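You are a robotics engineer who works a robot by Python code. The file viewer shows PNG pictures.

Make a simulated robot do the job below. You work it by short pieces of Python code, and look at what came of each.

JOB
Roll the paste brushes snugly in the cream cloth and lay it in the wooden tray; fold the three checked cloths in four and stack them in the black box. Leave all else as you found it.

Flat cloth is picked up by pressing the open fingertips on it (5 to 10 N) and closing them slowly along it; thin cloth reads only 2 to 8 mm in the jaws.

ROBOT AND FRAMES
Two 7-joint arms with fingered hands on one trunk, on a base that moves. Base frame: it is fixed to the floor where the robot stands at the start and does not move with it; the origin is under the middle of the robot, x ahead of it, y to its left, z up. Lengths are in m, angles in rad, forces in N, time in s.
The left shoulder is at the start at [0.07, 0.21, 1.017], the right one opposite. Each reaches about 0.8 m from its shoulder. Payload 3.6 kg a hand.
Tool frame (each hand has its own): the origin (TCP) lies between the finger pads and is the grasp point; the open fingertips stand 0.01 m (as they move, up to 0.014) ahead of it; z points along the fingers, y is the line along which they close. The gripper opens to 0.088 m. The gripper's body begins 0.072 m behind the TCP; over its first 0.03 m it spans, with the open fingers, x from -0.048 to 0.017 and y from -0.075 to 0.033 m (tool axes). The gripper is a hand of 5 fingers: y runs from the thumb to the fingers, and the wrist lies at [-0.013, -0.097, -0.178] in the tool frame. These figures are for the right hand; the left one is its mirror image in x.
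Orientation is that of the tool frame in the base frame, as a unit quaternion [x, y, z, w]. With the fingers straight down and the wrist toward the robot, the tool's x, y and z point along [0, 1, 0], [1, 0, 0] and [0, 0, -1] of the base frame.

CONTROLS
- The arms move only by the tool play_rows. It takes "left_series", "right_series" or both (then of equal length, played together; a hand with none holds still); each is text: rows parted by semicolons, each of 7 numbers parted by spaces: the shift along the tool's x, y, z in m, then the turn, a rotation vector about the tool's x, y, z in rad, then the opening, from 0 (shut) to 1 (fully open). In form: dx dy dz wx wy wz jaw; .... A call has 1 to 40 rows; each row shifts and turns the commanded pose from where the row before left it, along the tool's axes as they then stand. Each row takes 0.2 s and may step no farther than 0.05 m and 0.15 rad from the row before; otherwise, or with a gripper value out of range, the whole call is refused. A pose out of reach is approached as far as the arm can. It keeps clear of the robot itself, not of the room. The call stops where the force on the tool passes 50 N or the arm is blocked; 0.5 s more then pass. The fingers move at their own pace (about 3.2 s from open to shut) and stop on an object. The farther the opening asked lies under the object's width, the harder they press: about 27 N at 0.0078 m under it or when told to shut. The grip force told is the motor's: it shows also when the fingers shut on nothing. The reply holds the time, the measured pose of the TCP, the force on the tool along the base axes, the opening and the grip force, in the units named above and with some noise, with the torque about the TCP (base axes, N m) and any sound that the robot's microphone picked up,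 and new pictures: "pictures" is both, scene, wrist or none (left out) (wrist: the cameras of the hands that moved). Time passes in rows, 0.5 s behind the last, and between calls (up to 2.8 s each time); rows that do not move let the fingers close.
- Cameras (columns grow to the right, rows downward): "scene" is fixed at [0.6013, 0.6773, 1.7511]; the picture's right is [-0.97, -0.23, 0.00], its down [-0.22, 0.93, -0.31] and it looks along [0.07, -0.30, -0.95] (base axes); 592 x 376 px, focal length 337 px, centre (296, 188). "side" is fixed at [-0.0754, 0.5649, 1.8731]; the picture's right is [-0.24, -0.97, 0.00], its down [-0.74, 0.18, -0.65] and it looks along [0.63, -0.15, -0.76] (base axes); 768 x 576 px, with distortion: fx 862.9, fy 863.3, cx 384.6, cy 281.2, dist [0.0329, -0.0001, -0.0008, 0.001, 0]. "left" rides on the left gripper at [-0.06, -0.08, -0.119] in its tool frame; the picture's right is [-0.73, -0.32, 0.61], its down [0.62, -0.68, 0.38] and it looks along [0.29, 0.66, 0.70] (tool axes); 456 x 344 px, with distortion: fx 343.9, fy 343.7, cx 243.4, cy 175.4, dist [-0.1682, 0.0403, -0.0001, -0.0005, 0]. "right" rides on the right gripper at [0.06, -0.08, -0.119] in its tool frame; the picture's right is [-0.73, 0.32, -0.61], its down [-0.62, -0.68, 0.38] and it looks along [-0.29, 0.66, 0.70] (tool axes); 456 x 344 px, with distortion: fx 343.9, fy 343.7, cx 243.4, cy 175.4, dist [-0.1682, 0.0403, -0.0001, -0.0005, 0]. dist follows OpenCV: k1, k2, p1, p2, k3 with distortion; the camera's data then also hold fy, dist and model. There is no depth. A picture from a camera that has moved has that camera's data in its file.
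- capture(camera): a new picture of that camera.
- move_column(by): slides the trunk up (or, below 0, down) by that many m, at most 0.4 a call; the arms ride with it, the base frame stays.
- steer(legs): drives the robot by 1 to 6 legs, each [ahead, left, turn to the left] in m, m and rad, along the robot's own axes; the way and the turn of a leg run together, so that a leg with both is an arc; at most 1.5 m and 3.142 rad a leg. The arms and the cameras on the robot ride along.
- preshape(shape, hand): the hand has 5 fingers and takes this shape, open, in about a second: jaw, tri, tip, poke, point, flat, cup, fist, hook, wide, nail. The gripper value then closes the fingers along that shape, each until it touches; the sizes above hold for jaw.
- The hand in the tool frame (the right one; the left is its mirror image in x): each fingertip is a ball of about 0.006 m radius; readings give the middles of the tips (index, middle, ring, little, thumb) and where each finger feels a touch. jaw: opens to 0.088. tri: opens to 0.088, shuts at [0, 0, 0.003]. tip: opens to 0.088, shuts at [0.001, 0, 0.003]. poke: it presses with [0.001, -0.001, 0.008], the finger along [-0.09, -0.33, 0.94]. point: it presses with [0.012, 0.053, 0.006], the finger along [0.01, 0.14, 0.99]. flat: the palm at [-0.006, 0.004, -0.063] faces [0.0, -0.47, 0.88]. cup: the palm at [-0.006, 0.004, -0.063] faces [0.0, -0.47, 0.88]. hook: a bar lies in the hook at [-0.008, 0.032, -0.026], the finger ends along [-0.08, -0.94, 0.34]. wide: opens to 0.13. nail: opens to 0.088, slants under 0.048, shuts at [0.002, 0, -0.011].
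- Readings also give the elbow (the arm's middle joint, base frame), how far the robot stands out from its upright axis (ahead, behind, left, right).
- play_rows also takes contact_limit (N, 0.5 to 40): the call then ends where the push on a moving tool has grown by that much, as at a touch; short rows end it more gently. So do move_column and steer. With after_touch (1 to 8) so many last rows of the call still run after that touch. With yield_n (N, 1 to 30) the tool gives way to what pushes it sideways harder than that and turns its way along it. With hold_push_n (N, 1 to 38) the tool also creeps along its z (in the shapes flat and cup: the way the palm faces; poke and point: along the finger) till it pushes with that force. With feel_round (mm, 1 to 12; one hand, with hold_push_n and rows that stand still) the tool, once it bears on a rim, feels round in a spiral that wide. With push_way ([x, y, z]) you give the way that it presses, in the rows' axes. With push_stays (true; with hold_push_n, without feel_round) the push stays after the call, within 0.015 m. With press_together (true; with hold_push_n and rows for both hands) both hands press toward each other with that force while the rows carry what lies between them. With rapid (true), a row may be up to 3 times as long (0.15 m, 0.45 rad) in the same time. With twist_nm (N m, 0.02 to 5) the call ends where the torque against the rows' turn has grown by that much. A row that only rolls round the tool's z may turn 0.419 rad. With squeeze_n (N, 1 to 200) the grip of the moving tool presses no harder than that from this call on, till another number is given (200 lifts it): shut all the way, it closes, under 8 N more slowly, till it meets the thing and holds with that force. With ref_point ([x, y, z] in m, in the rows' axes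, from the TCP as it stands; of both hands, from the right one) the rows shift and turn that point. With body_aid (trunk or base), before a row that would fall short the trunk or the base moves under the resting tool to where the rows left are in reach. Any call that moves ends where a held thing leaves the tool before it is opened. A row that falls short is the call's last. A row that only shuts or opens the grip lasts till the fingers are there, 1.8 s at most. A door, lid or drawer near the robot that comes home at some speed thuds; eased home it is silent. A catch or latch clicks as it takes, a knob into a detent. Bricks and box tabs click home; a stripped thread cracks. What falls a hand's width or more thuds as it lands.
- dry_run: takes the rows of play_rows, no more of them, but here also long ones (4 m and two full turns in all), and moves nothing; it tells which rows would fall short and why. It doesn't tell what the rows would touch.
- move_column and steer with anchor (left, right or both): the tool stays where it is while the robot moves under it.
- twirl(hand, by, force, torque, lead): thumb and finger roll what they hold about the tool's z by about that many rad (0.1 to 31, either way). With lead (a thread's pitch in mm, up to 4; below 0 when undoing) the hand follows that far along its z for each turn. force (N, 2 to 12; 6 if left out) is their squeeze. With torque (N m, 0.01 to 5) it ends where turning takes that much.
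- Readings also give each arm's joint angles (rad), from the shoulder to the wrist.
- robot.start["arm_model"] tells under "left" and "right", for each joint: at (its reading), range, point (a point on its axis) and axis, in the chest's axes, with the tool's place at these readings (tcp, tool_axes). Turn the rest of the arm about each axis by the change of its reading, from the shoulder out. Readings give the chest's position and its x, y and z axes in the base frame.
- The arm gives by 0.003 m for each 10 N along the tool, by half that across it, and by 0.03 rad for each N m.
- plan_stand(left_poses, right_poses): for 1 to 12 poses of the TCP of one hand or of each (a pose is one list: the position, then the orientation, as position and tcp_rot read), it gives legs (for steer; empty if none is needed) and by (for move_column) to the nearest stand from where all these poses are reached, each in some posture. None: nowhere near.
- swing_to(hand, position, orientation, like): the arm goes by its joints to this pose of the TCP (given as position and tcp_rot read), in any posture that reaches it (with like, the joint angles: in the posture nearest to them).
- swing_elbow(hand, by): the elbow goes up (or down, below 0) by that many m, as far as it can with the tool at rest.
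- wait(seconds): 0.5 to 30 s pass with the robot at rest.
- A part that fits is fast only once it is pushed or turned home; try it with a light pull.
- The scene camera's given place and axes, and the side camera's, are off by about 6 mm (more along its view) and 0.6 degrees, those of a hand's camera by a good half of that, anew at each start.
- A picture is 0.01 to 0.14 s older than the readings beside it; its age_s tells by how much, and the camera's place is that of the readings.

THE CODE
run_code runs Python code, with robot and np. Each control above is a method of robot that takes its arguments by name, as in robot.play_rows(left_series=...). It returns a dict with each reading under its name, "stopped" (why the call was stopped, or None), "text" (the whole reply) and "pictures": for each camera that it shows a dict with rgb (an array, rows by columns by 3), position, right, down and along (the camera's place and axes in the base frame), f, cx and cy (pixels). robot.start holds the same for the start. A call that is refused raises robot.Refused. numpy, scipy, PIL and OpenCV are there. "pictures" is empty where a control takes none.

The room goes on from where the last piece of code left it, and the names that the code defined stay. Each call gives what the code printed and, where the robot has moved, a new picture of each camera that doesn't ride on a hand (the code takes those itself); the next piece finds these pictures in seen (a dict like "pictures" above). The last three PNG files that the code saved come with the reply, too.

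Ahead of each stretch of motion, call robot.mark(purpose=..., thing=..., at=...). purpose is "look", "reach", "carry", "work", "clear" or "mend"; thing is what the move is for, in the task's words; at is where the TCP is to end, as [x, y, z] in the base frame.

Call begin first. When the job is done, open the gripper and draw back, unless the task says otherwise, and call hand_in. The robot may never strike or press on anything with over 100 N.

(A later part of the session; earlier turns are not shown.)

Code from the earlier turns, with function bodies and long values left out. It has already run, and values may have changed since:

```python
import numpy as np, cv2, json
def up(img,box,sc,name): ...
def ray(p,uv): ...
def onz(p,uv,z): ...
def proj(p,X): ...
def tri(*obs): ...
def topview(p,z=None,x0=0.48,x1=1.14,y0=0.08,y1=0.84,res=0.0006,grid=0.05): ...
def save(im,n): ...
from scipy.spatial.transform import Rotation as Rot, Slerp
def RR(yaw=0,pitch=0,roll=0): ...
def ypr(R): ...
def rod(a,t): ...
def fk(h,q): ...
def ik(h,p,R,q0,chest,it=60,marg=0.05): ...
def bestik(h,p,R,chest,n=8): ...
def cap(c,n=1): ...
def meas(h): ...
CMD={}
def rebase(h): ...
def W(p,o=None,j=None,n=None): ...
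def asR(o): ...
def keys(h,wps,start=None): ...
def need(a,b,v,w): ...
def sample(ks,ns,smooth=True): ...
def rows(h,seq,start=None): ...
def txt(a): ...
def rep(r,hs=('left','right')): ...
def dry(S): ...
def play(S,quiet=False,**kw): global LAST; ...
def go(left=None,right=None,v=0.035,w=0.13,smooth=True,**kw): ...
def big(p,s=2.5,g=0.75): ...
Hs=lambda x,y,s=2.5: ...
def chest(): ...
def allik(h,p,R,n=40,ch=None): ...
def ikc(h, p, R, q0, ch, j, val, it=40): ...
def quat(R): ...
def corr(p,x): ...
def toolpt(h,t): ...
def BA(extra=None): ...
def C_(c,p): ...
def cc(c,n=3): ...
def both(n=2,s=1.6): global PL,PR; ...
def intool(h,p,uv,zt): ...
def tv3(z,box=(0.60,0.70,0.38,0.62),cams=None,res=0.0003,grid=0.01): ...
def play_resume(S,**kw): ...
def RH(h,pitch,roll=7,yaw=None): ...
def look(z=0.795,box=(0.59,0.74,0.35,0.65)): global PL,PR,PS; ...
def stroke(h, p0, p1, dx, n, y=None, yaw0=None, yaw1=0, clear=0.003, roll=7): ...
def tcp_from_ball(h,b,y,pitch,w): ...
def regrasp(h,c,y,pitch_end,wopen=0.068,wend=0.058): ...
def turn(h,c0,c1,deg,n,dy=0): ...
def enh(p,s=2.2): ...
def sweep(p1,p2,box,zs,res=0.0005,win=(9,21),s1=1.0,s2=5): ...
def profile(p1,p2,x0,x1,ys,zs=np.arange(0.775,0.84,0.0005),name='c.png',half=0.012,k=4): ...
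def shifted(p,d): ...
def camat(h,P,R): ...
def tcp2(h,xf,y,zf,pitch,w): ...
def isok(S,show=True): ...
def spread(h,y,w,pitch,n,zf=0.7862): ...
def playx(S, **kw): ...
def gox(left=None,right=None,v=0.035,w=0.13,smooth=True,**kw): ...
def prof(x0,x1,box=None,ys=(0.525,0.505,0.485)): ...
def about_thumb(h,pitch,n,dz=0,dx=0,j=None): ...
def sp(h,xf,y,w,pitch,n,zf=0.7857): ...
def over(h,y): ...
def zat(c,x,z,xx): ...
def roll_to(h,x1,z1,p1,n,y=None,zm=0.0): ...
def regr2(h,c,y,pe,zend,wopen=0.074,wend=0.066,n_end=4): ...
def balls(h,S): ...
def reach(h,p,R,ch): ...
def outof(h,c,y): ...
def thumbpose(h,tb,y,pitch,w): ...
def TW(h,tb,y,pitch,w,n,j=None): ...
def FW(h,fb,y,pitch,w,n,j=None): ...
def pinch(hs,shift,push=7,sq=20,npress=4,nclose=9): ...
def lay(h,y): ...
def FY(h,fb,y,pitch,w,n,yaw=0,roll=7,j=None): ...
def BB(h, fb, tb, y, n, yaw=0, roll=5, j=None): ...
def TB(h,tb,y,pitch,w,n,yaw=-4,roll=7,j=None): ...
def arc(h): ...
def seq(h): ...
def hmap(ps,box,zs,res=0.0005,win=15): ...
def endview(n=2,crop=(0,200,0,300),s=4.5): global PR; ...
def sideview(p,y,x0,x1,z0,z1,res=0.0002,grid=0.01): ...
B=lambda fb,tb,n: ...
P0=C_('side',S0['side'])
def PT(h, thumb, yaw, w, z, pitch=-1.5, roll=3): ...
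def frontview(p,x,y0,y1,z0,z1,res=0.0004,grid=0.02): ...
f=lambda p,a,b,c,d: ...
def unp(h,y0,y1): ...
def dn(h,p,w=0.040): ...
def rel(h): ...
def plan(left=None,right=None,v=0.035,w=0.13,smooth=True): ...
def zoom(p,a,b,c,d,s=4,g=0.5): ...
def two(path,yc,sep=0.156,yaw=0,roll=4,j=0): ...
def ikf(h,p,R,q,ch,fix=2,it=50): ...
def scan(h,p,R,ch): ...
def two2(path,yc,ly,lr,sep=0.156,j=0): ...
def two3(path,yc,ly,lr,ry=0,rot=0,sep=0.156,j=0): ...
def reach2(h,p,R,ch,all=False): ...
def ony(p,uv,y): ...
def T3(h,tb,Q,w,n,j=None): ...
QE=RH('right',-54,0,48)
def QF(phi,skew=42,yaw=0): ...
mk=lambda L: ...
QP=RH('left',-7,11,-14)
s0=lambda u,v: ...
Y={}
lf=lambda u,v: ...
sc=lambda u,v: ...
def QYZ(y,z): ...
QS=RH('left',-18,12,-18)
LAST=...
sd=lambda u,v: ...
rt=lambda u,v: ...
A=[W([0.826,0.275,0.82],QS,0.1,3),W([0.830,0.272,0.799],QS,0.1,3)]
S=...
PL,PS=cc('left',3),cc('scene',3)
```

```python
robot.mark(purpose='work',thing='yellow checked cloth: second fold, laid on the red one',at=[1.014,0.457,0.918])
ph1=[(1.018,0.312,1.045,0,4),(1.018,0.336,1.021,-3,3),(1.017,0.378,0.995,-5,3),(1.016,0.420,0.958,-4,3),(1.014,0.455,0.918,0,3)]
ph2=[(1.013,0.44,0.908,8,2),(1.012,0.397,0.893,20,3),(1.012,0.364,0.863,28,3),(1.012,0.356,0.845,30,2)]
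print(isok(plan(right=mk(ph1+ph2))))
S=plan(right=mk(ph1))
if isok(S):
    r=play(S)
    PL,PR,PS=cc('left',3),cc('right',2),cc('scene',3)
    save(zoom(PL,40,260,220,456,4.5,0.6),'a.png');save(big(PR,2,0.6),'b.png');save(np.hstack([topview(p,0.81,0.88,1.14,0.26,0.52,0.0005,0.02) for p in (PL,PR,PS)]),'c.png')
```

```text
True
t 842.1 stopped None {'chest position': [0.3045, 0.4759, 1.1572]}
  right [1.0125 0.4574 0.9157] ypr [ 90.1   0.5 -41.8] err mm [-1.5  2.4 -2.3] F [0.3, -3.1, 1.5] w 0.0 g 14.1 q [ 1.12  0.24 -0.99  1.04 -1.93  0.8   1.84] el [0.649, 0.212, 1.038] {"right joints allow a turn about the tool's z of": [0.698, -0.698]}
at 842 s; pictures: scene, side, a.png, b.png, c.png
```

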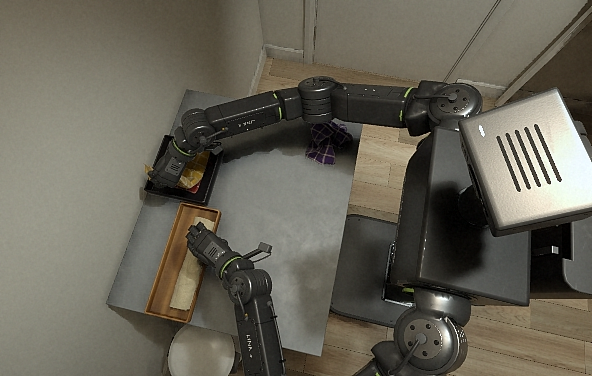

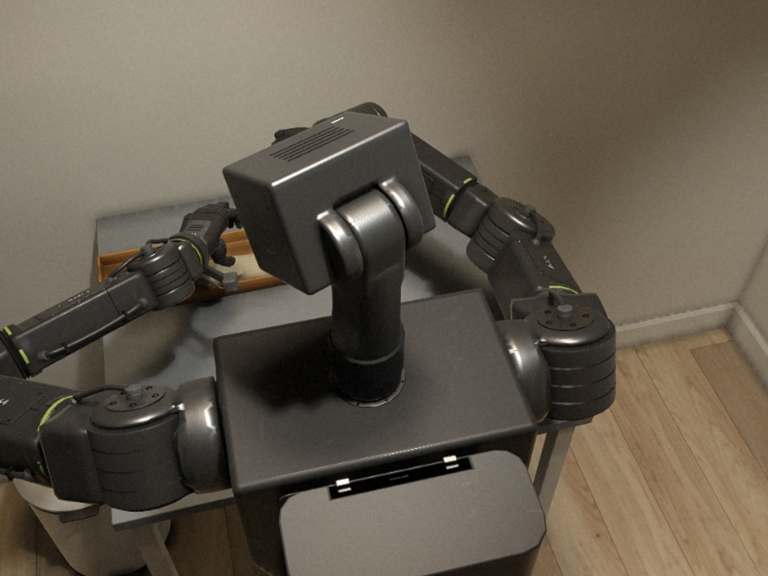

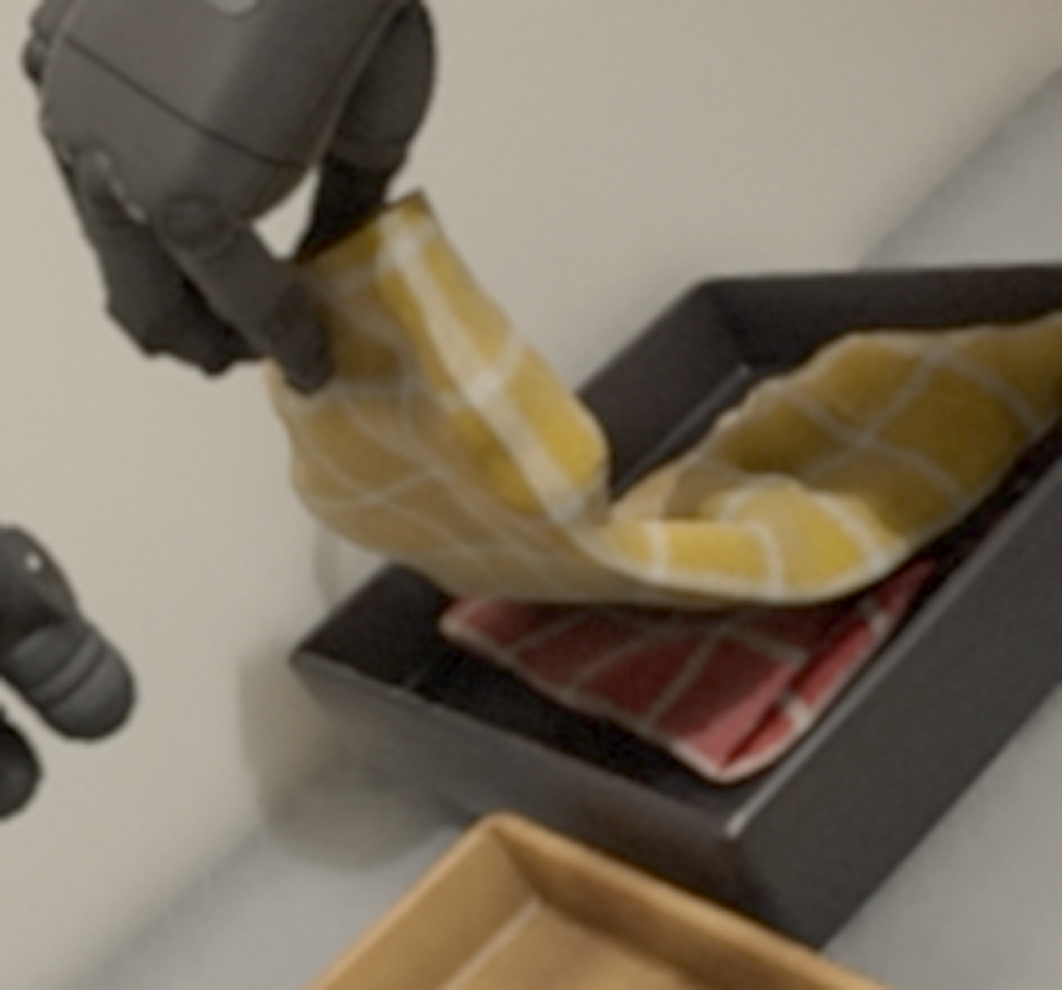

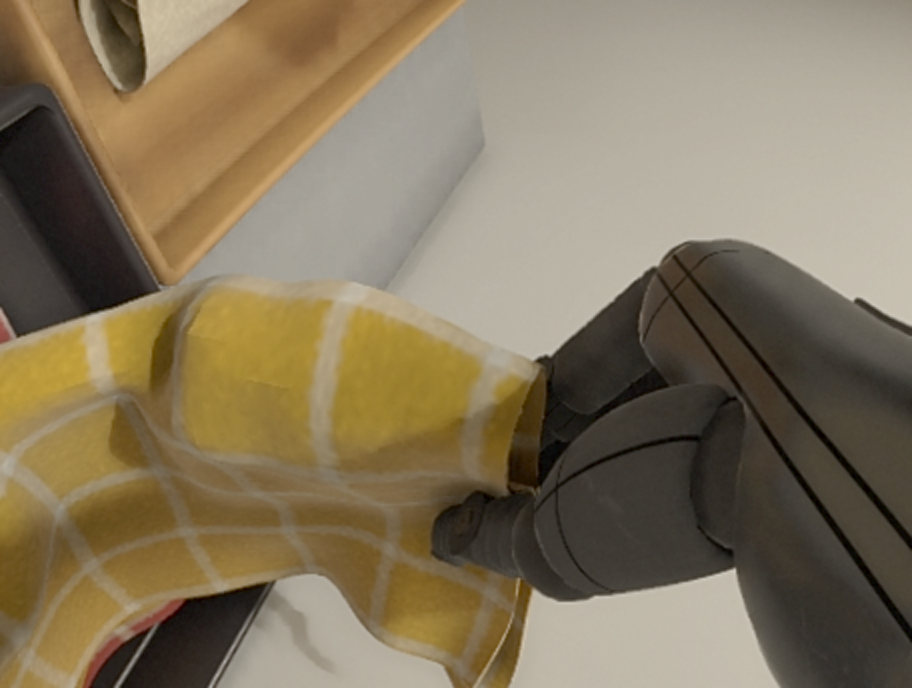

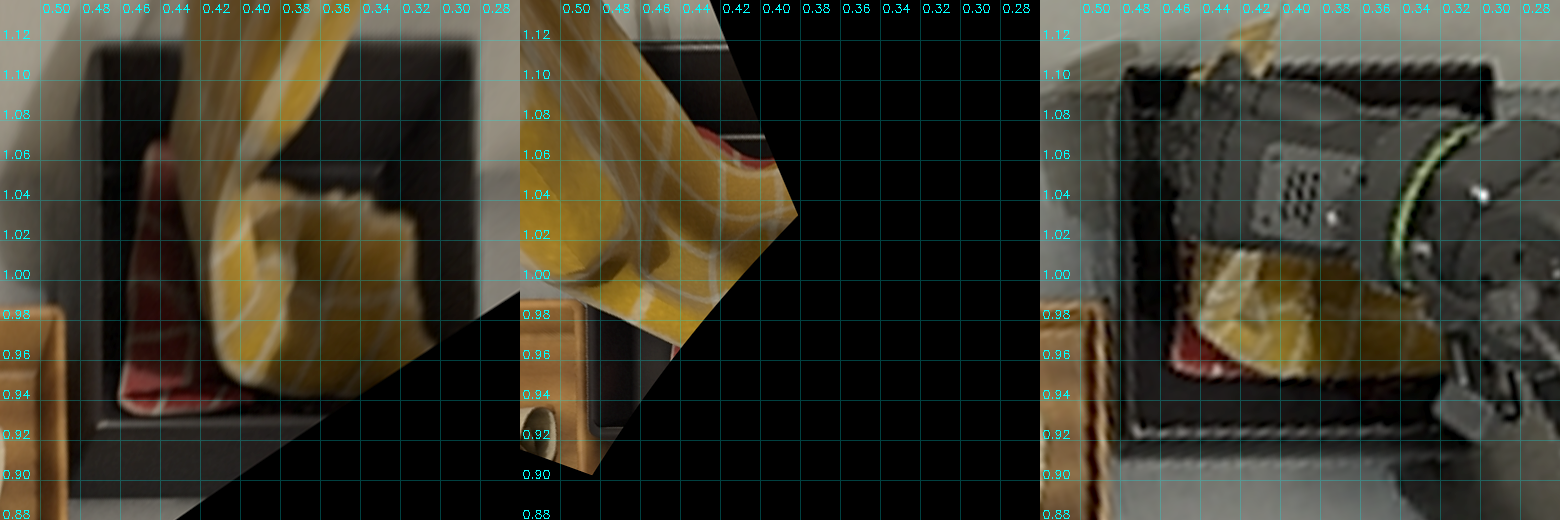

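```python
S=plan(right=mk([(1.015,0.472,0.915,-4,2),(1.016,0.487,0.910,-6,2)]))
if isok(S):
    r=play(S)
    PL,PR,PS=cc('left',3),cc('right',2),cc('scene',3)
    save(zoom(PL,40,260,220,456,4.5,0.6),'a.png');save(np.hstack([topview(p,0.81,0.88,1.14,0.26,0.52,0.0005,0.02) for p in (PL,PR,PS)]),'c.png')
```

```text
t 843.7 stopped None {'chest position': [0.3045, 0.476, 1.1572]}
  right [1.0148 0.4889 0.9076] ypr [ 90.2   6.3 -41.7] err mm [-1.2  1.9 -2.4] F [0.7, -2.4, 1.6] w 0.0 g 14.4 q [ 1.17  0.13 -1.06  0.94 -2.03  0.82  1.89] el [0.658, 0.247, 1.049] {"right joints allow a turn about the tool's z of": [0.698, -0.524]}
at 844 s; pictures: scene, side, a.png, c.png
```

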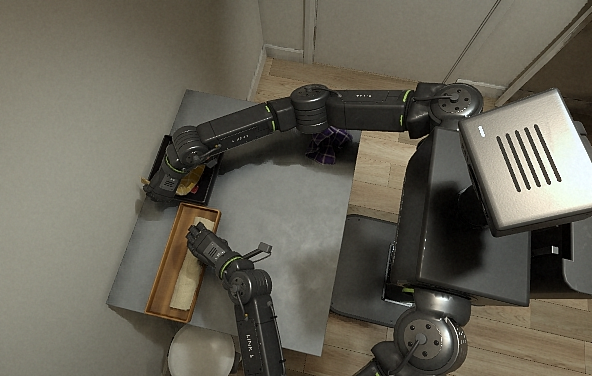

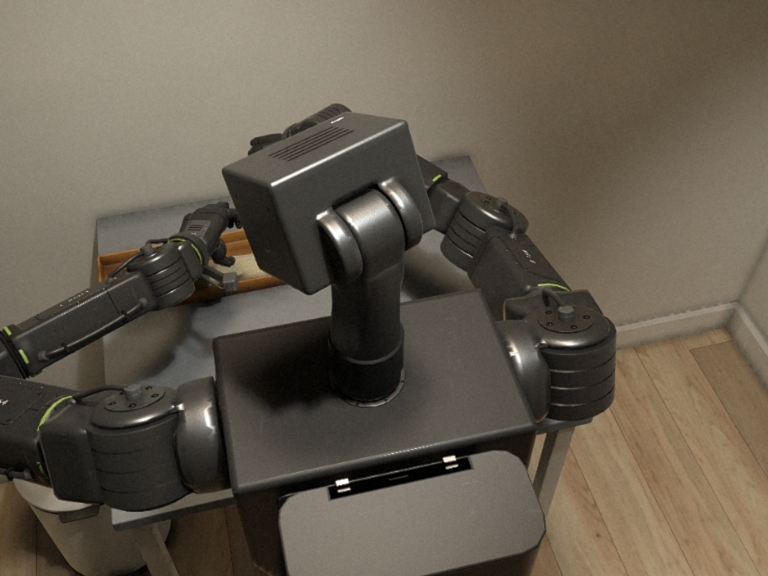

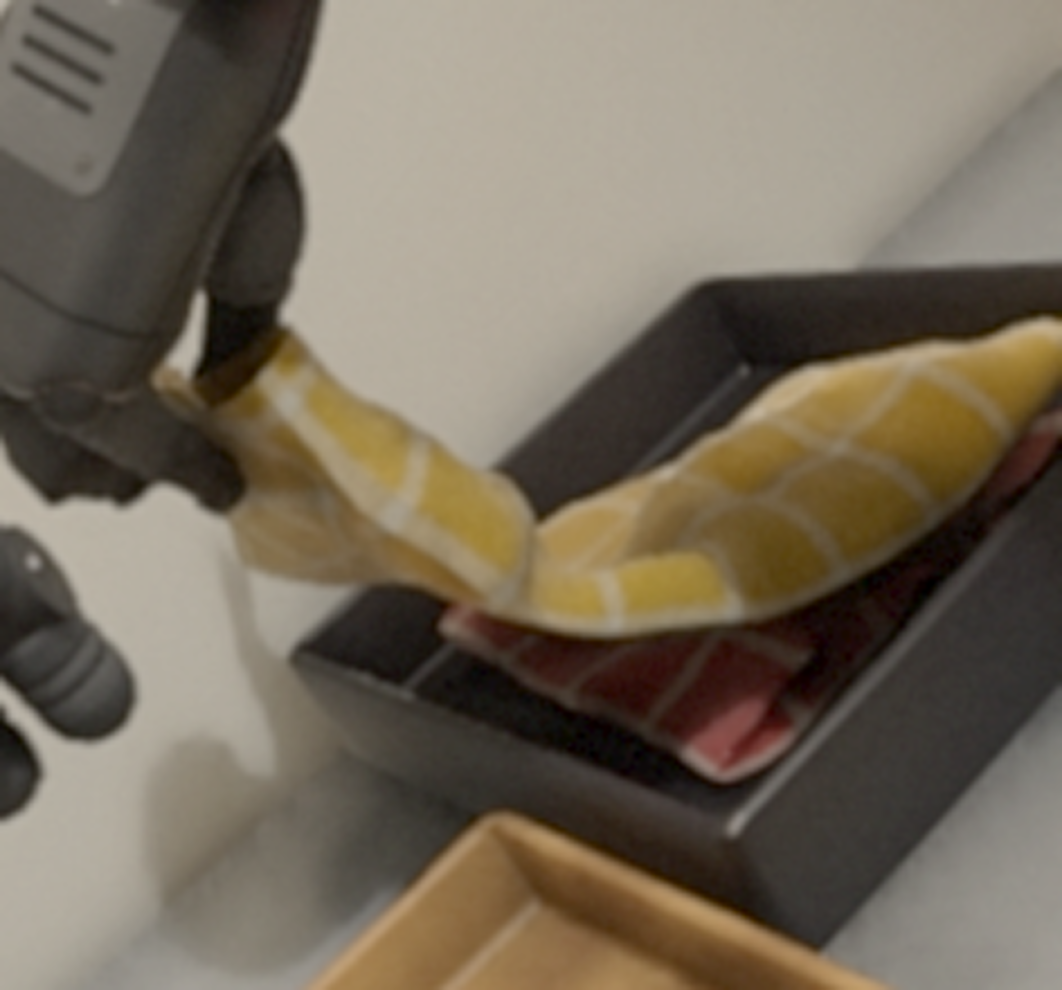

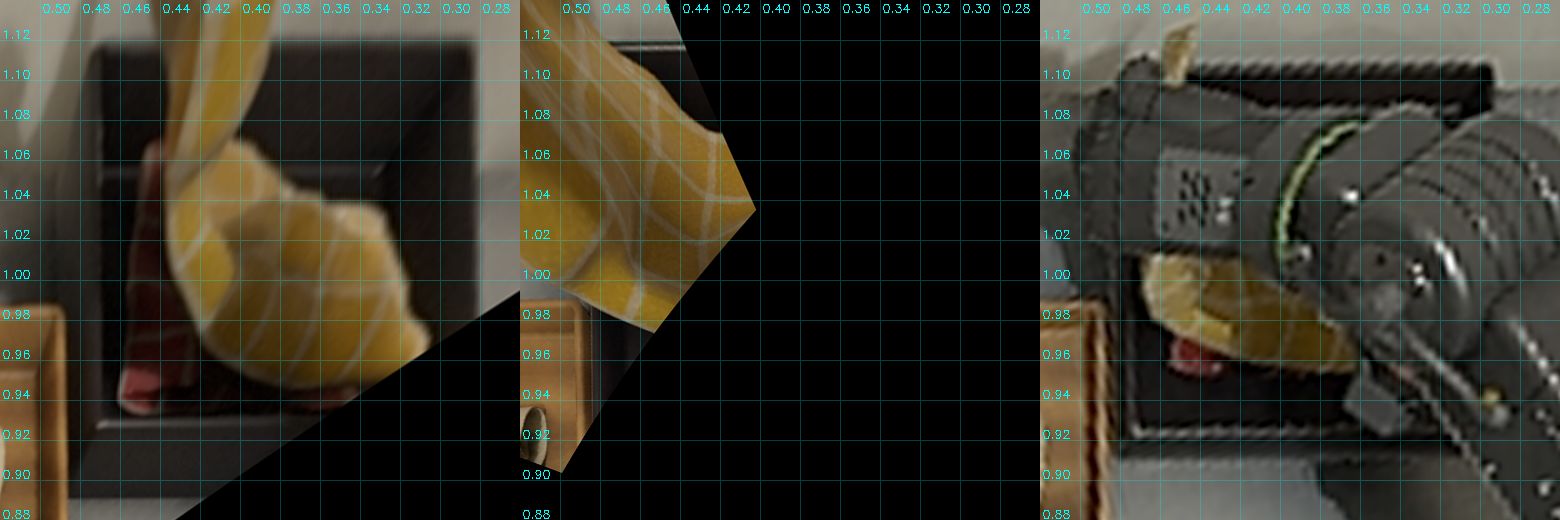

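```python
S=plan(right=mk([(1.015,0.470,0.897,0,2),(1.013,0.435,0.895,10,2),(1.012,0.397,0.885,20,3),(1.012,0.368,0.863,28,3),(1.012,0.360,0.848,30,2)]))
if isok(S):
    r=play(S)
    PL,PR,PS=cc('left',3),cc('right',2),cc('scene',4)
    save(zoom(PL,40,260,220,456,4.5,0.6),'a.png');save(big(PR,2,0.6),'b.png');save(np.hstack([topview(p,0.825,0.88,1.14,0.26,0.52,0.0004,0.02) for p in (PL,PS)]),'c.png')
```

```text
t 846.7 stopped None {'chest position': [0.3044, 0.4755, 1.1572]}
  right [1.0112 0.3616 0.846 ] ypr [ 90.3 -29.9 -42.1] err mm [-0.8  1.6 -2. ] F [0.1, -1.3, 1.8] w 0.0 g 13.4 q [ 0.86  0.26 -0.5   0.68 -1.21  0.9   0.95] el [0.613, 0.197, 0.981] {"right joints allow a turn about the tool's z of": [3.316, -0.349]}
at 847 s; pictures: scene, side, a.png, b.png, c.png
```

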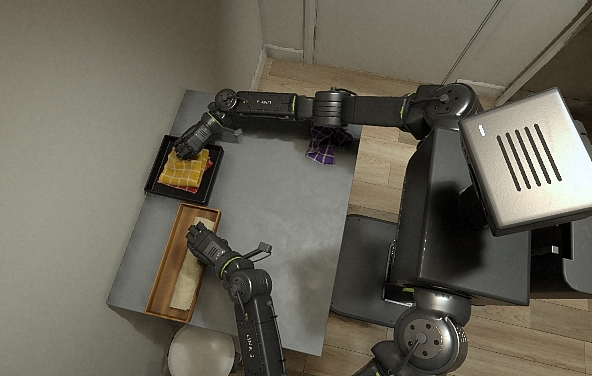

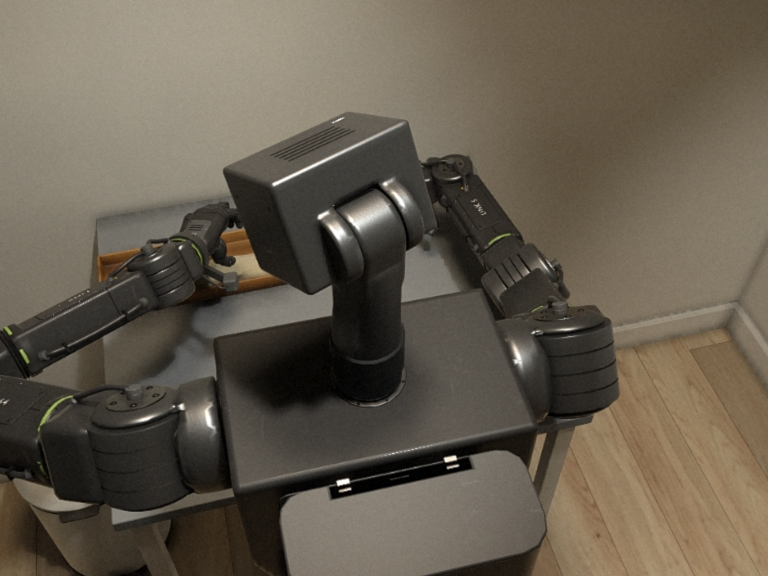

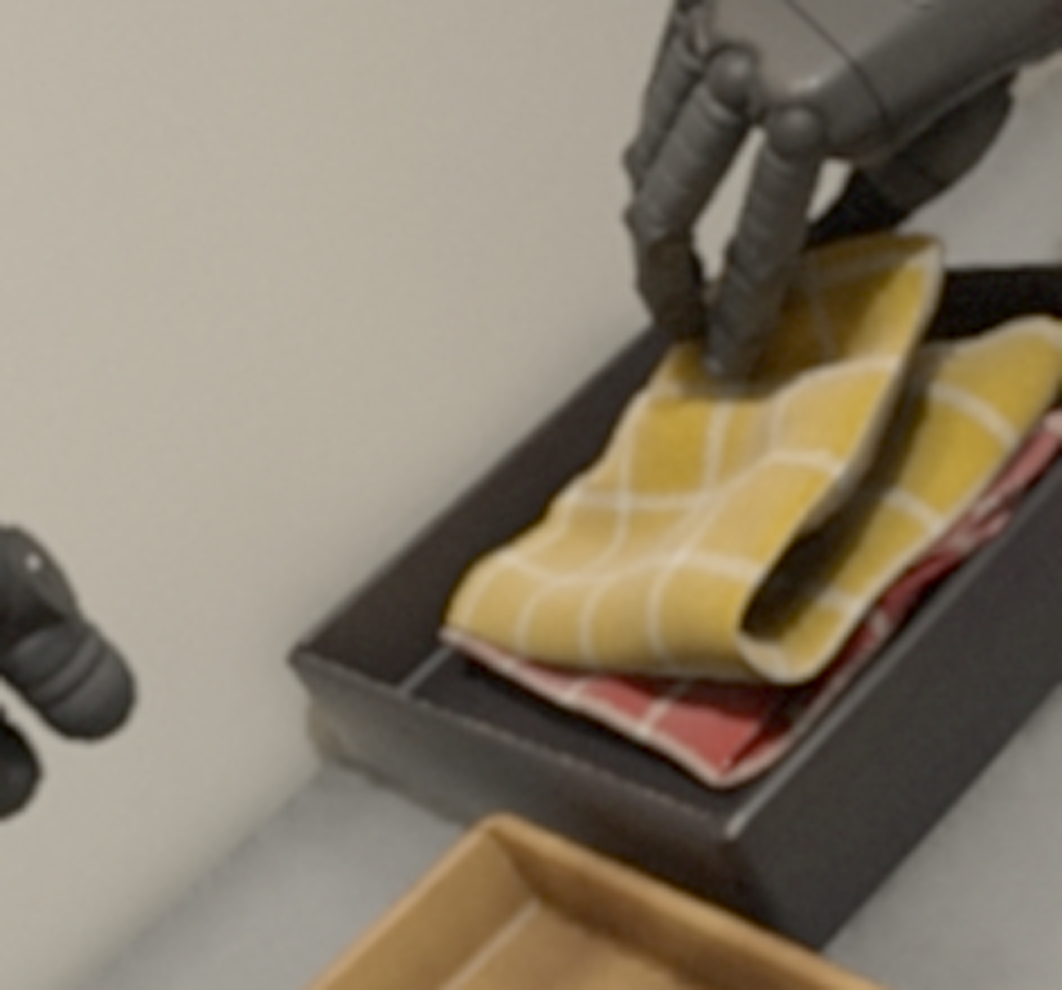

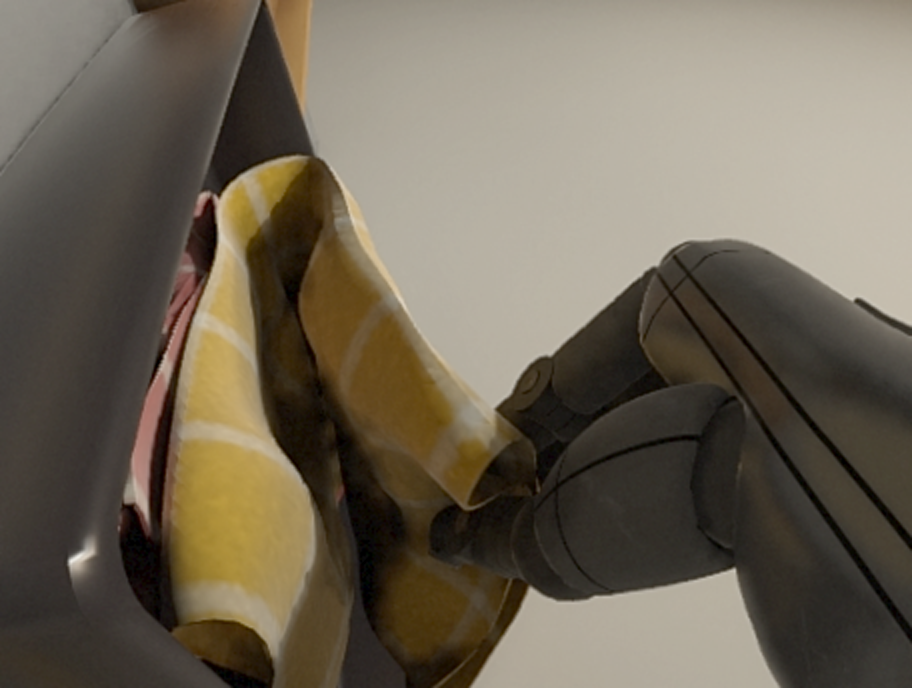

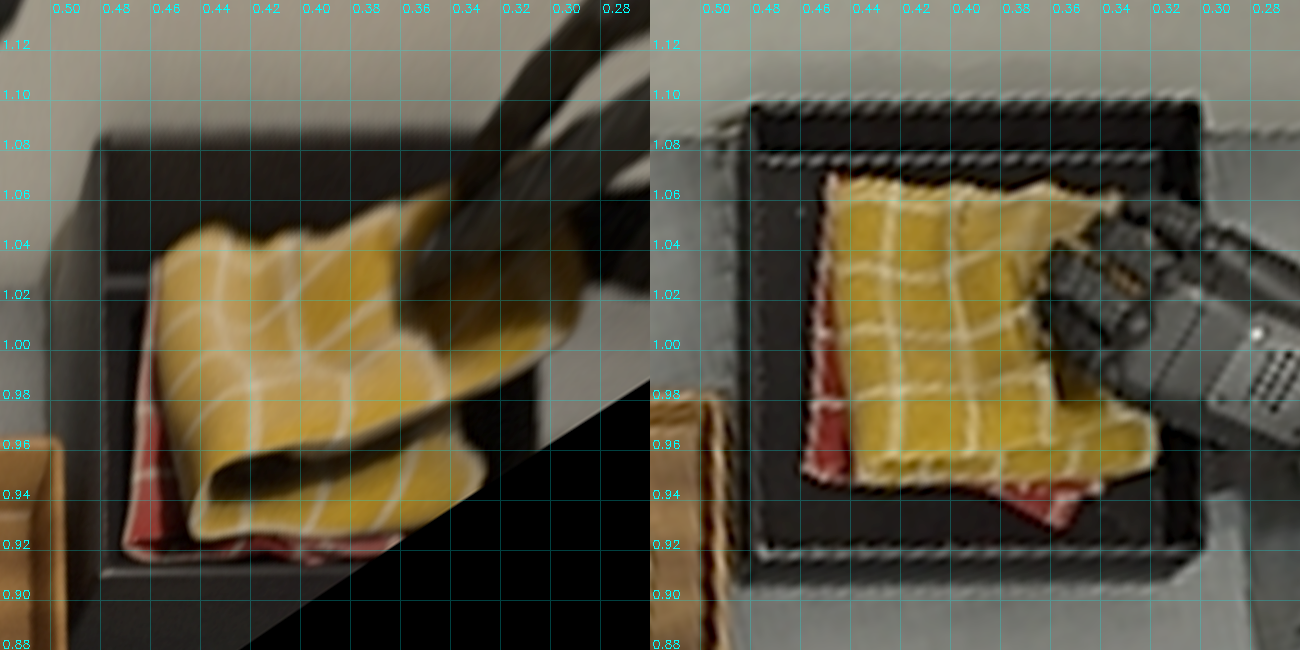

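```python
robot.mark(purpose='work',thing='yellow checked cloth: press the fold flat',at=[1.004,0.428,0.815])
S=plan(left=[W([0.93,0.51,0.92],RH('left',-18,11,-14),0.55,4),W([0.997,0.438,0.878],QP,0.57,4),W([1.003,0.429,0.824],QP,0.57,5)],
       right=[W([1.012,0.358,0.845],QF(30),0,4),W([1.012,0.356,0.841],QF(30),0,4),W([1.012,0.355,0.838],QF(30),0,5)])
if isok(S):
    r=play(S)
    r=play({'left':[(CMD['left'][0],CMD['left'][1],0.57)]*7},hold_push_n=6)
    PL=cc('left',2);save(big(PL,2,0.6),'a.png')
    robot.mark(purpose='clear',thing='yellow checked cloth: let go in the black box',at=[0.92,0.27,0.93])
    pr,Rr=CMD['right'];pl,Rl=CMD['left']
    S=plan(right=[W(pr+[0,0,0.003],Rr,0.25,5),W(pr+[-0.006,-0.027,0.014],Rr,0.3,4),W(pr+[-0.03,-0.055,0.05],QF(24),0.33,3),W([0.92,0.27,0.93],QF(15),0.35,3)])
    if isok(S):
        r=playx(S)
        PL=cc('left',2);save(big(PL,2,0.6),'b.png');PR=cc('right',2);save(np.rot90(big(PR,2,0.6)),'c.png')
```

```text
t 850.7 stopped None {'chest position': [0.3051, 0.4744, 1.1558]}
  left [1.0039 0.4303 0.8212] ypr [-14.3  -7.2 -11. ] err mm [ 0.9  1.3 -2.8] F [0.6, -0.3, -0.9] w 0.0487 g 0.0 q [ 1.2   0.02 -1.43  0.69  0.96 -0.61  0.65] el [0.66, 0.662, 1.05] {"left joints allow a turn about the tool's z of": [0.175, -0.698]}
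  right [1.0111 0.3562 0.8363] ypr [ 90.3 -29.9 -42.1] err mm [-0.9  1.2 -1.7] F [1.3, -1.7, 2.0] w 0.0 g 13.5 q [ 0.86  0.26 -0.49  0.64 -1.19  0.92  0.91] el [0.614, 0.198, 0.981] {"right joints allow a turn about the tool's z of": [2.618, -0.349]}
t 852.8 stopped None {'chest position': [0.3051, 0.4743, 1.1559]}
  left [1.0052 0.4261 0.8042] ypr [-14.3  -6.8 -10.7] err mm [  2.2  -2.9 -19.8] F [0.3, 0.3, -0.4] w 0.0489 g 0.0 q [ 1.18 -0.04 -1.42  0.56  1.   -0.56  0.56] el [0.656, 0.641, 1.045] {'left_mean force': [0.56, -0.09, -0.54], "left joints allow a turn about the tool's z of": [0.0, -0.524]}
t 857.5 stopped None {'chest position': [0.3049, 0.4738, 1.1568]}
  right [0.9186 0.2721 0.9293] ypr [ 90.2 -14.8 -42. ] err mm [-1.4  2.1 -0.7] F [1.1, -1.6, 1.3] w 0.0315 g 0.1 q [ 0.69  0.8  -0.6   1.56 -1.46  0.83  1.59] el [0.53, 0.054, 0.999] {"right joints allow a turn about the tool's z of": [1.396, -4.014]}
at 857 s; pictures: scene, side, a.png, b.png, c.png
```

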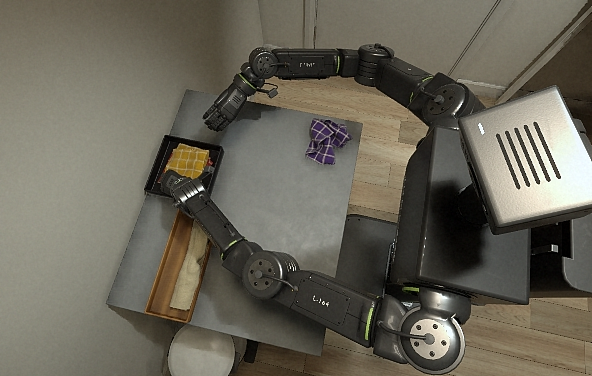

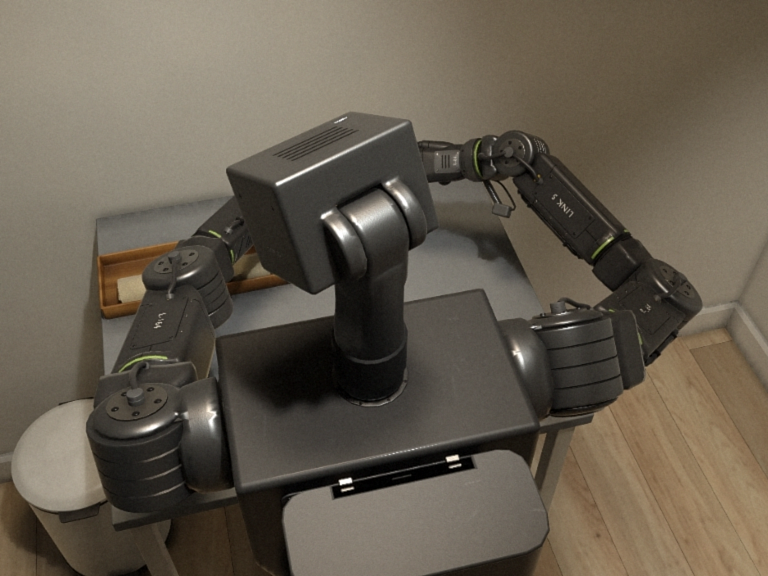

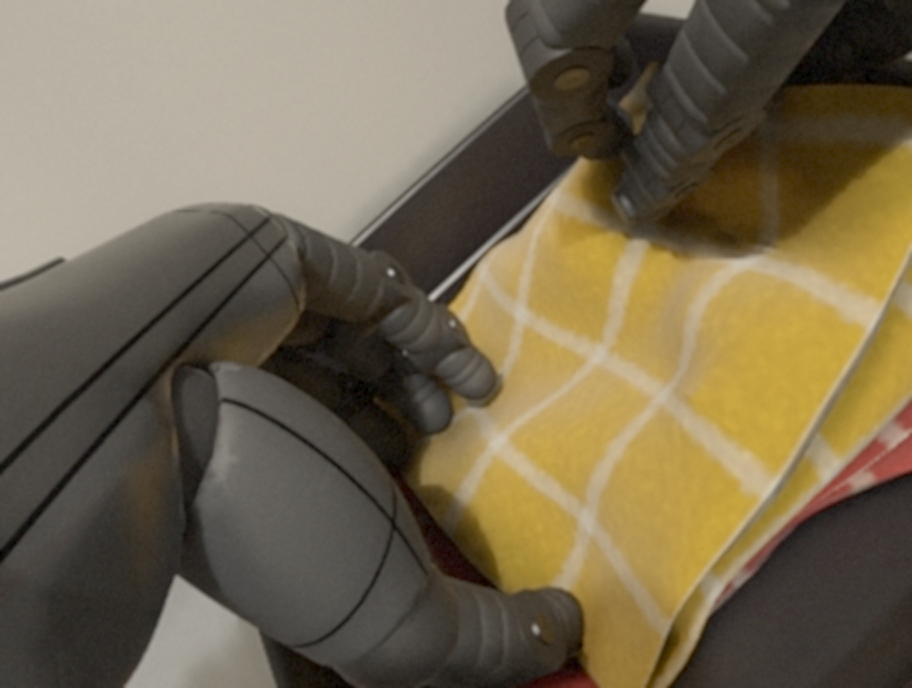

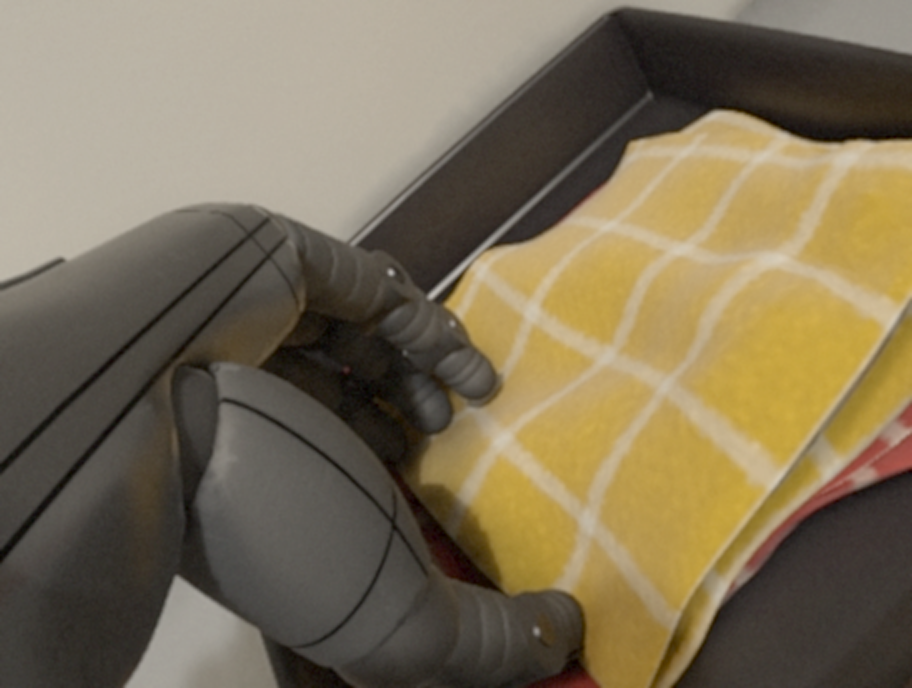

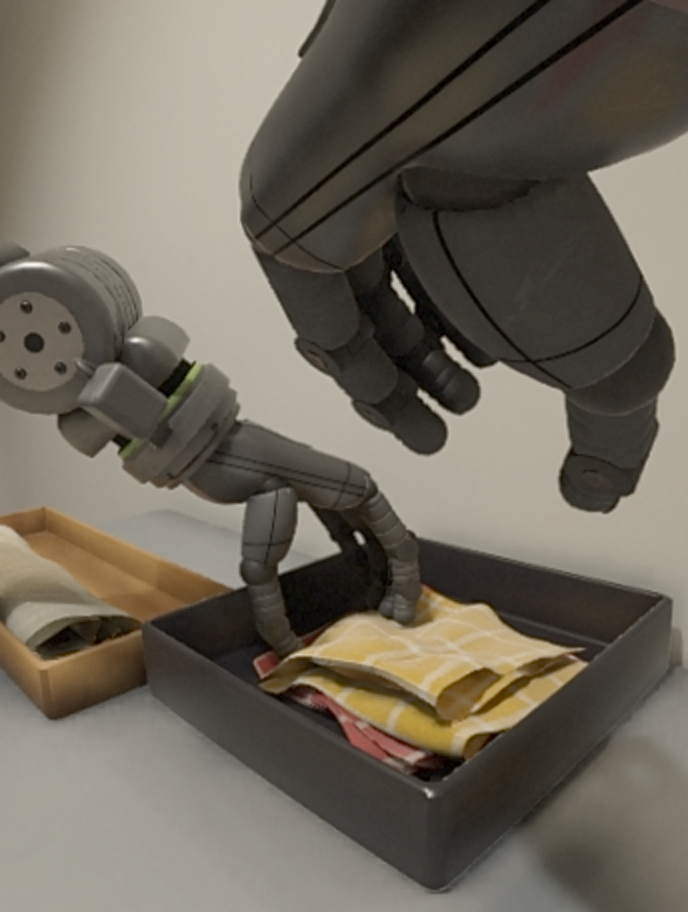

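```python
robot.mark(purpose='work',thing='yellow checked cloth: press the fold flat',at=[1.005,0.426,0.80])
r=play({'left':[(CMD['left'][0],CMD['left'][1],0.57)]*4},hold_push_n=5)
robot.mark(purpose='clear',thing='yellow checked cloth: lift the left hand off',at=[0.86,0.55,0.93])
pl,Rl=CMD['left']
S=plan(left=[W(pl+[-0.001,0.001,0.025],Rl,0.57,2),W([0.97,0.455,0.885],RH('left',-12,11,-14),0.5,3),W([0.86,0.55,0.93],RH('left',-22,8,-14),0.4,4)])
if isok(S):r=playx(S)
PL,PR,PS=cc('left',2),cc('right',2),cc('scene',5)
save(np.hstack([big(PL,1.7,0.6),big(PR,1.7,0.6)]),'a.png');save(topview(PS,0.815,0.90,1.12,0.28,0.50,0.0003,0.02),'b.png');save(zoom(PS,110,175,295,360,14,0.7),'c.png')
```

```text
t 858.6 stopped None {'chest position': [0.3039, 0.4738, 1.1568]}
  left [1.0055 0.4264 0.8022] ypr [-14.2  -6.7 -10.6] err mm [ 0.3  0.3 -2. ] F [0.3, -0.1, 4.3] w 0.0489 g 0.1 q [ 1.18 -0.06 -1.41  0.52  1.02 -0.55  0.53] el [0.655, 0.635, 1.045] {'left_mean force': [0.32, 0.15, 2.94], "left joints allow a turn about the tool's z of": [0.0, -0.524]}
t 861.9 stopped None {'chest position': [0.3041, 0.4747, 1.1567]}
  left [0.8586 0.5498 0.9275] ypr [-14.  -22.1  -8.1] err mm [-1.4 -0.2 -2.5] F [2.2, -0.1, -1.5] w 0.0357 g 0.1 q [ 1.11  0.81 -1.37  2.04  0.34 -0.96  1.27] el [0.584, 0.886, 1.059] {"left joints allow a turn about the tool's z of": [0.698, -0.524]}
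at 862 s; pictures: scene, side, a.png, b.png, c.png
```

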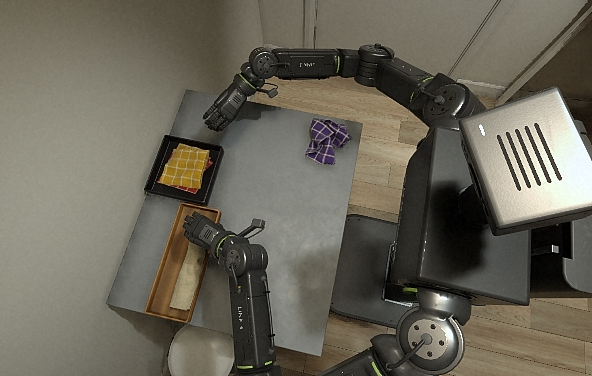

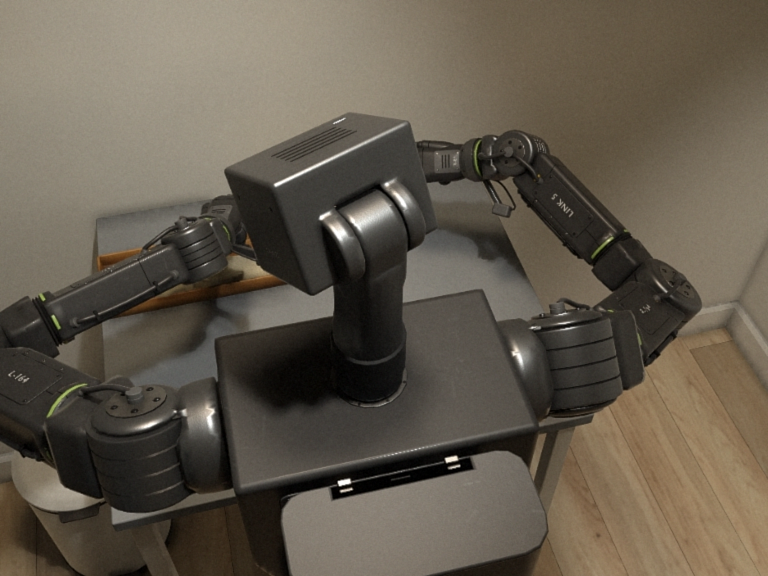

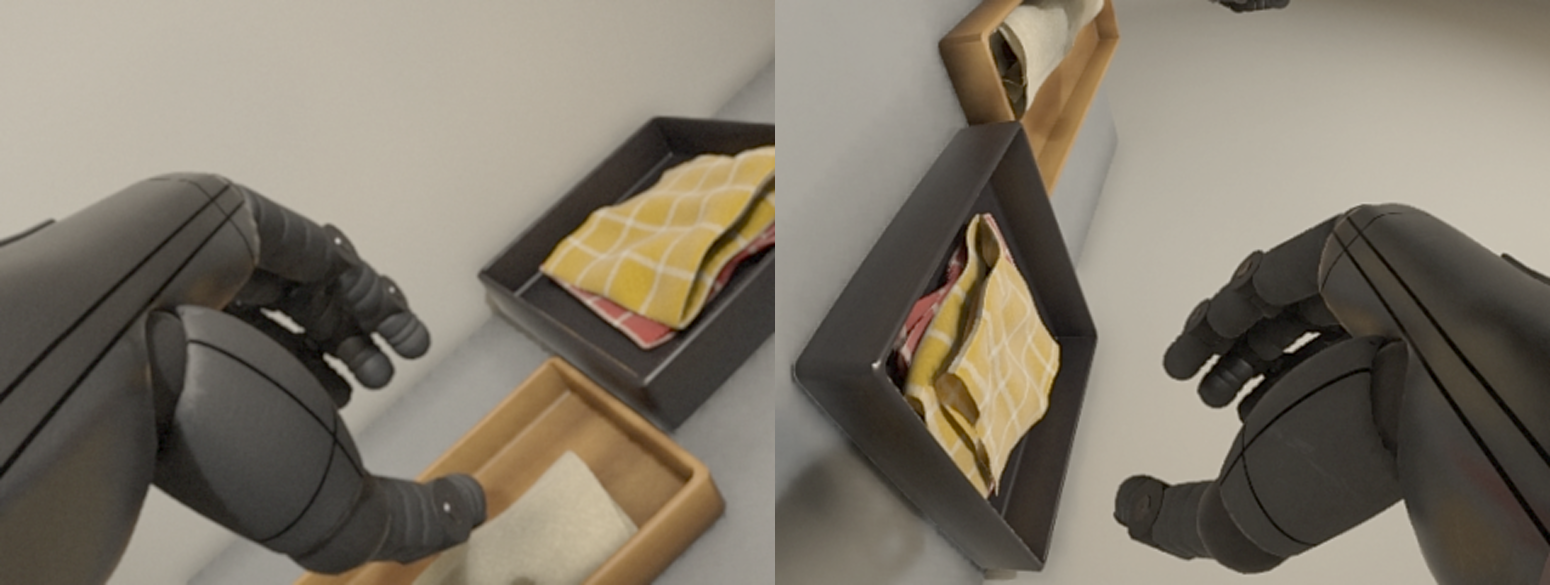

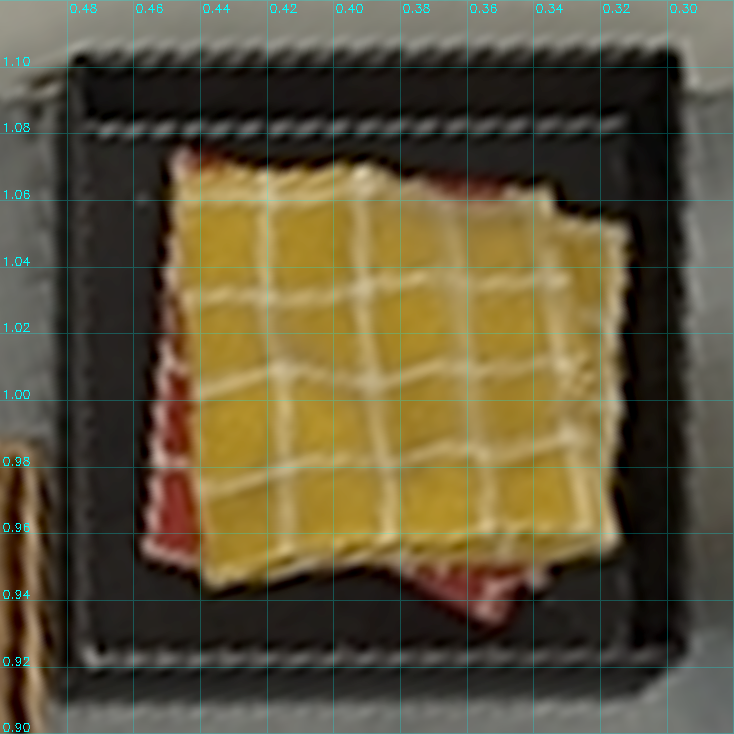

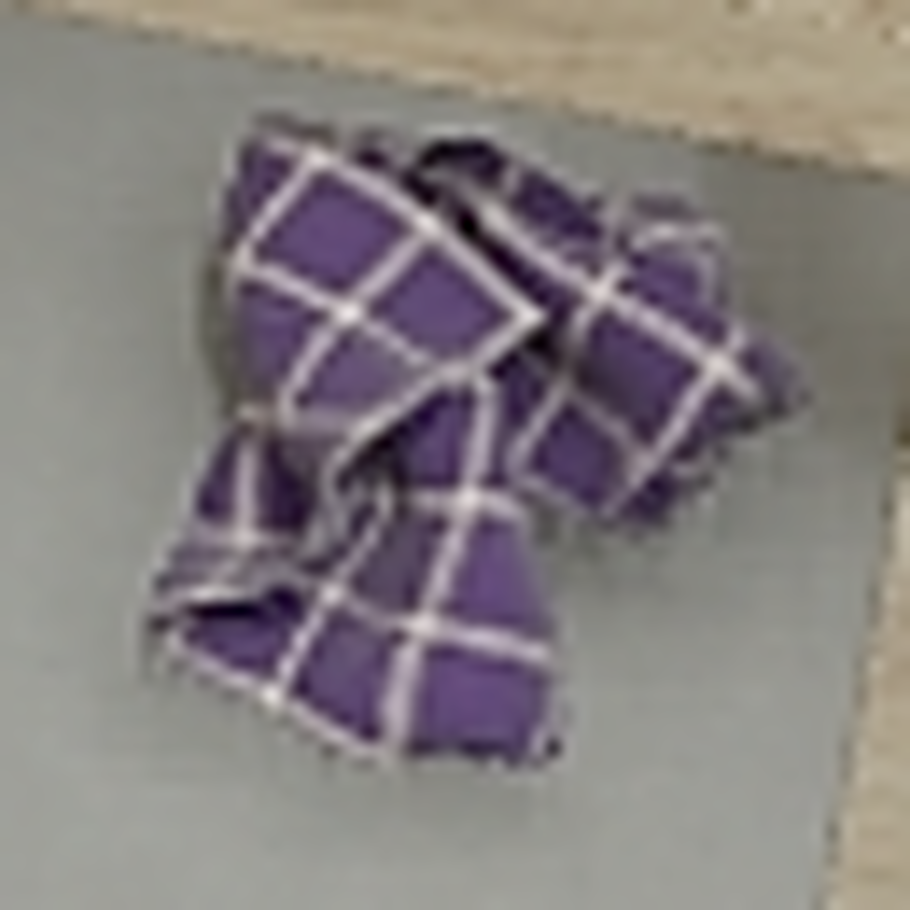

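```python
sc=lambda u,v:(PS,(295+u/14-0.46,110+v/14-0.46));s0=lambda u,v:(P0,(440+u/8-0.44,300+v/8-0.44))
F=dict(c=[sc(537,315),s0(712,497)],a1=[sc(432,225),s0(738,355)],a2=[sc(315,160),s0(738,232)],b1=[sc(440,372),s0(578,445)],g11=[sc(348,312),s0(588,322)],g21=[sc(240,265),s0(590,237)],b2=[sc(345,440),s0(450,345)],
  L1=[sc(485,385),s0(618,500)],L2=[sc(468,497),s0(477,540)],R1=[sc(598,290),s0(775,532)],R2=[sc(720,365),s0(778,683)])
for n,o in F.items():
    X,e=tri(*o);Y[n]=X;print(n,X.round(4),round(e,4))
ch=chest()+[0,0,0.22];qn=np.array(LAST['right_joint angles'])
pV=np.array([0.615,0.135,0.90]);QV=RH('right',-8,4,5)
for q3 in (-0.7,-1.1,-1.5):
    q,e,mg,el=ikf('right',pV,QV,[0.2,0.9,q3,1.9,-0.3,-0.8,1.3],ch);print(q.round(2),round(e,4),round(mg,2),el.round(2))
    print([(fk('right',qn+(q-qn)*t)[0]+ch).round(3).tolist() for t in np.linspace(0,1,6)])
```

```text
c [0.6015 0.1744 0.8191] 0.0005
a1 [0.6283 0.1603 0.8238] 0.0003
a2 [0.6567 0.1497 0.8228] 0.0003
b1 [0.6193 0.1937 0.819 ] 0.0015
g11 [0.6419 0.1855 0.8244] 0.0002
g21 [0.6679 0.1746 0.8148] 0.0004
b2 [0.6364 0.2174 0.8322] 0.0018
L1 [0.6094 0.1895 0.8119] 0.0001
L2 [0.6076 0.2174 0.8114] 0.0008
R1 [0.5897 0.1667 0.8215] 0.0005
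R2 [0.5602 0.1766 0.8177] 0.0005
[-0.39  1.33 -0.7   1.98 -0.66 -0.48  1.92] 0.0 0.53 [ 0.36 -0.03  1.28]
[[0.919, 0.274, 1.152], [0.879, 0.261, 1.093], [0.83, 0.24, 1.037], [0.772, 0.212, 0.985], [0.702, 0.176, 0.938], [0.615, 0.135, 0.9]]
[-0.05  1.39 -1.1   1.98 -0.73 -0.54  2.07] 0.0 0.53 [ 0.38 -0.03  1.29]
[[0.919, 0.274, 1.152], [0.882, 0.269, 1.095], [0.835, 0.254, 1.039], [0.776, 0.227, 0.985], [0.704, 0.187, 0.936], [0.615, 0.135, 0.9]]
[ 0.31  1.41 -1.5   1.98 -0.77 -0.59  2.17] 0.0 0.53 [ 0.4  -0.03  1.3 ]
[[0.919, 0.274, 1.152], [0.885, 0.279, 1.1], [0.839, 0.27, 1.043], [0.781, 0.243, 0.986], [0.707, 0.198, 0.936], [0.615, 0.135, 0.9]]
at 862 s; pictures: none, as the robot has not moved
```

```python
robot.mark(purpose='reach',thing='purple checked cloth: top corner',at=[0.615,0.16,0.89])
r=robot.move_column(by=0.22);LAST=r;rebase('left');rebase('right')
pV=np.array([0.612,0.160,0.89]);QV=RH('right',-5,4,7)
q,e,mg,el=ikf('right',pV,QV,[0.0,1.3,-1.1,1.9,-0.7,-0.55,2.0],chest())
r=robot.swing_to(hand='right',position=[float(a) for a in pV],orientation=[float(a) for a in Rot.from_matrix(QV).as_quat()],like=[float(a) for a in q]);LAST=r;CMD['right']=(pV,QV);rep(r,['right']);rebase('right')
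PR=cc('right',4);save(big(PR,2.8,0.65),'a.png')
```

```text
t 867.8 stopped None {'chest position': [0.3034, 0.4742, 1.3769]}
  right [0.6126 0.1596 0.8901] ypr [ 7.  -4.8  4.3] err mm [ 0.6 -0.4  0.1] F [1.2, -0.4, 0.4] w 0.0315 g 0.0 q [-0.04  1.33 -1.08  1.99 -0.53 -0.52  1.83] el [0.378, -0.027, 1.278] {}
at 868 s; pictures: scene, side, a.png
```

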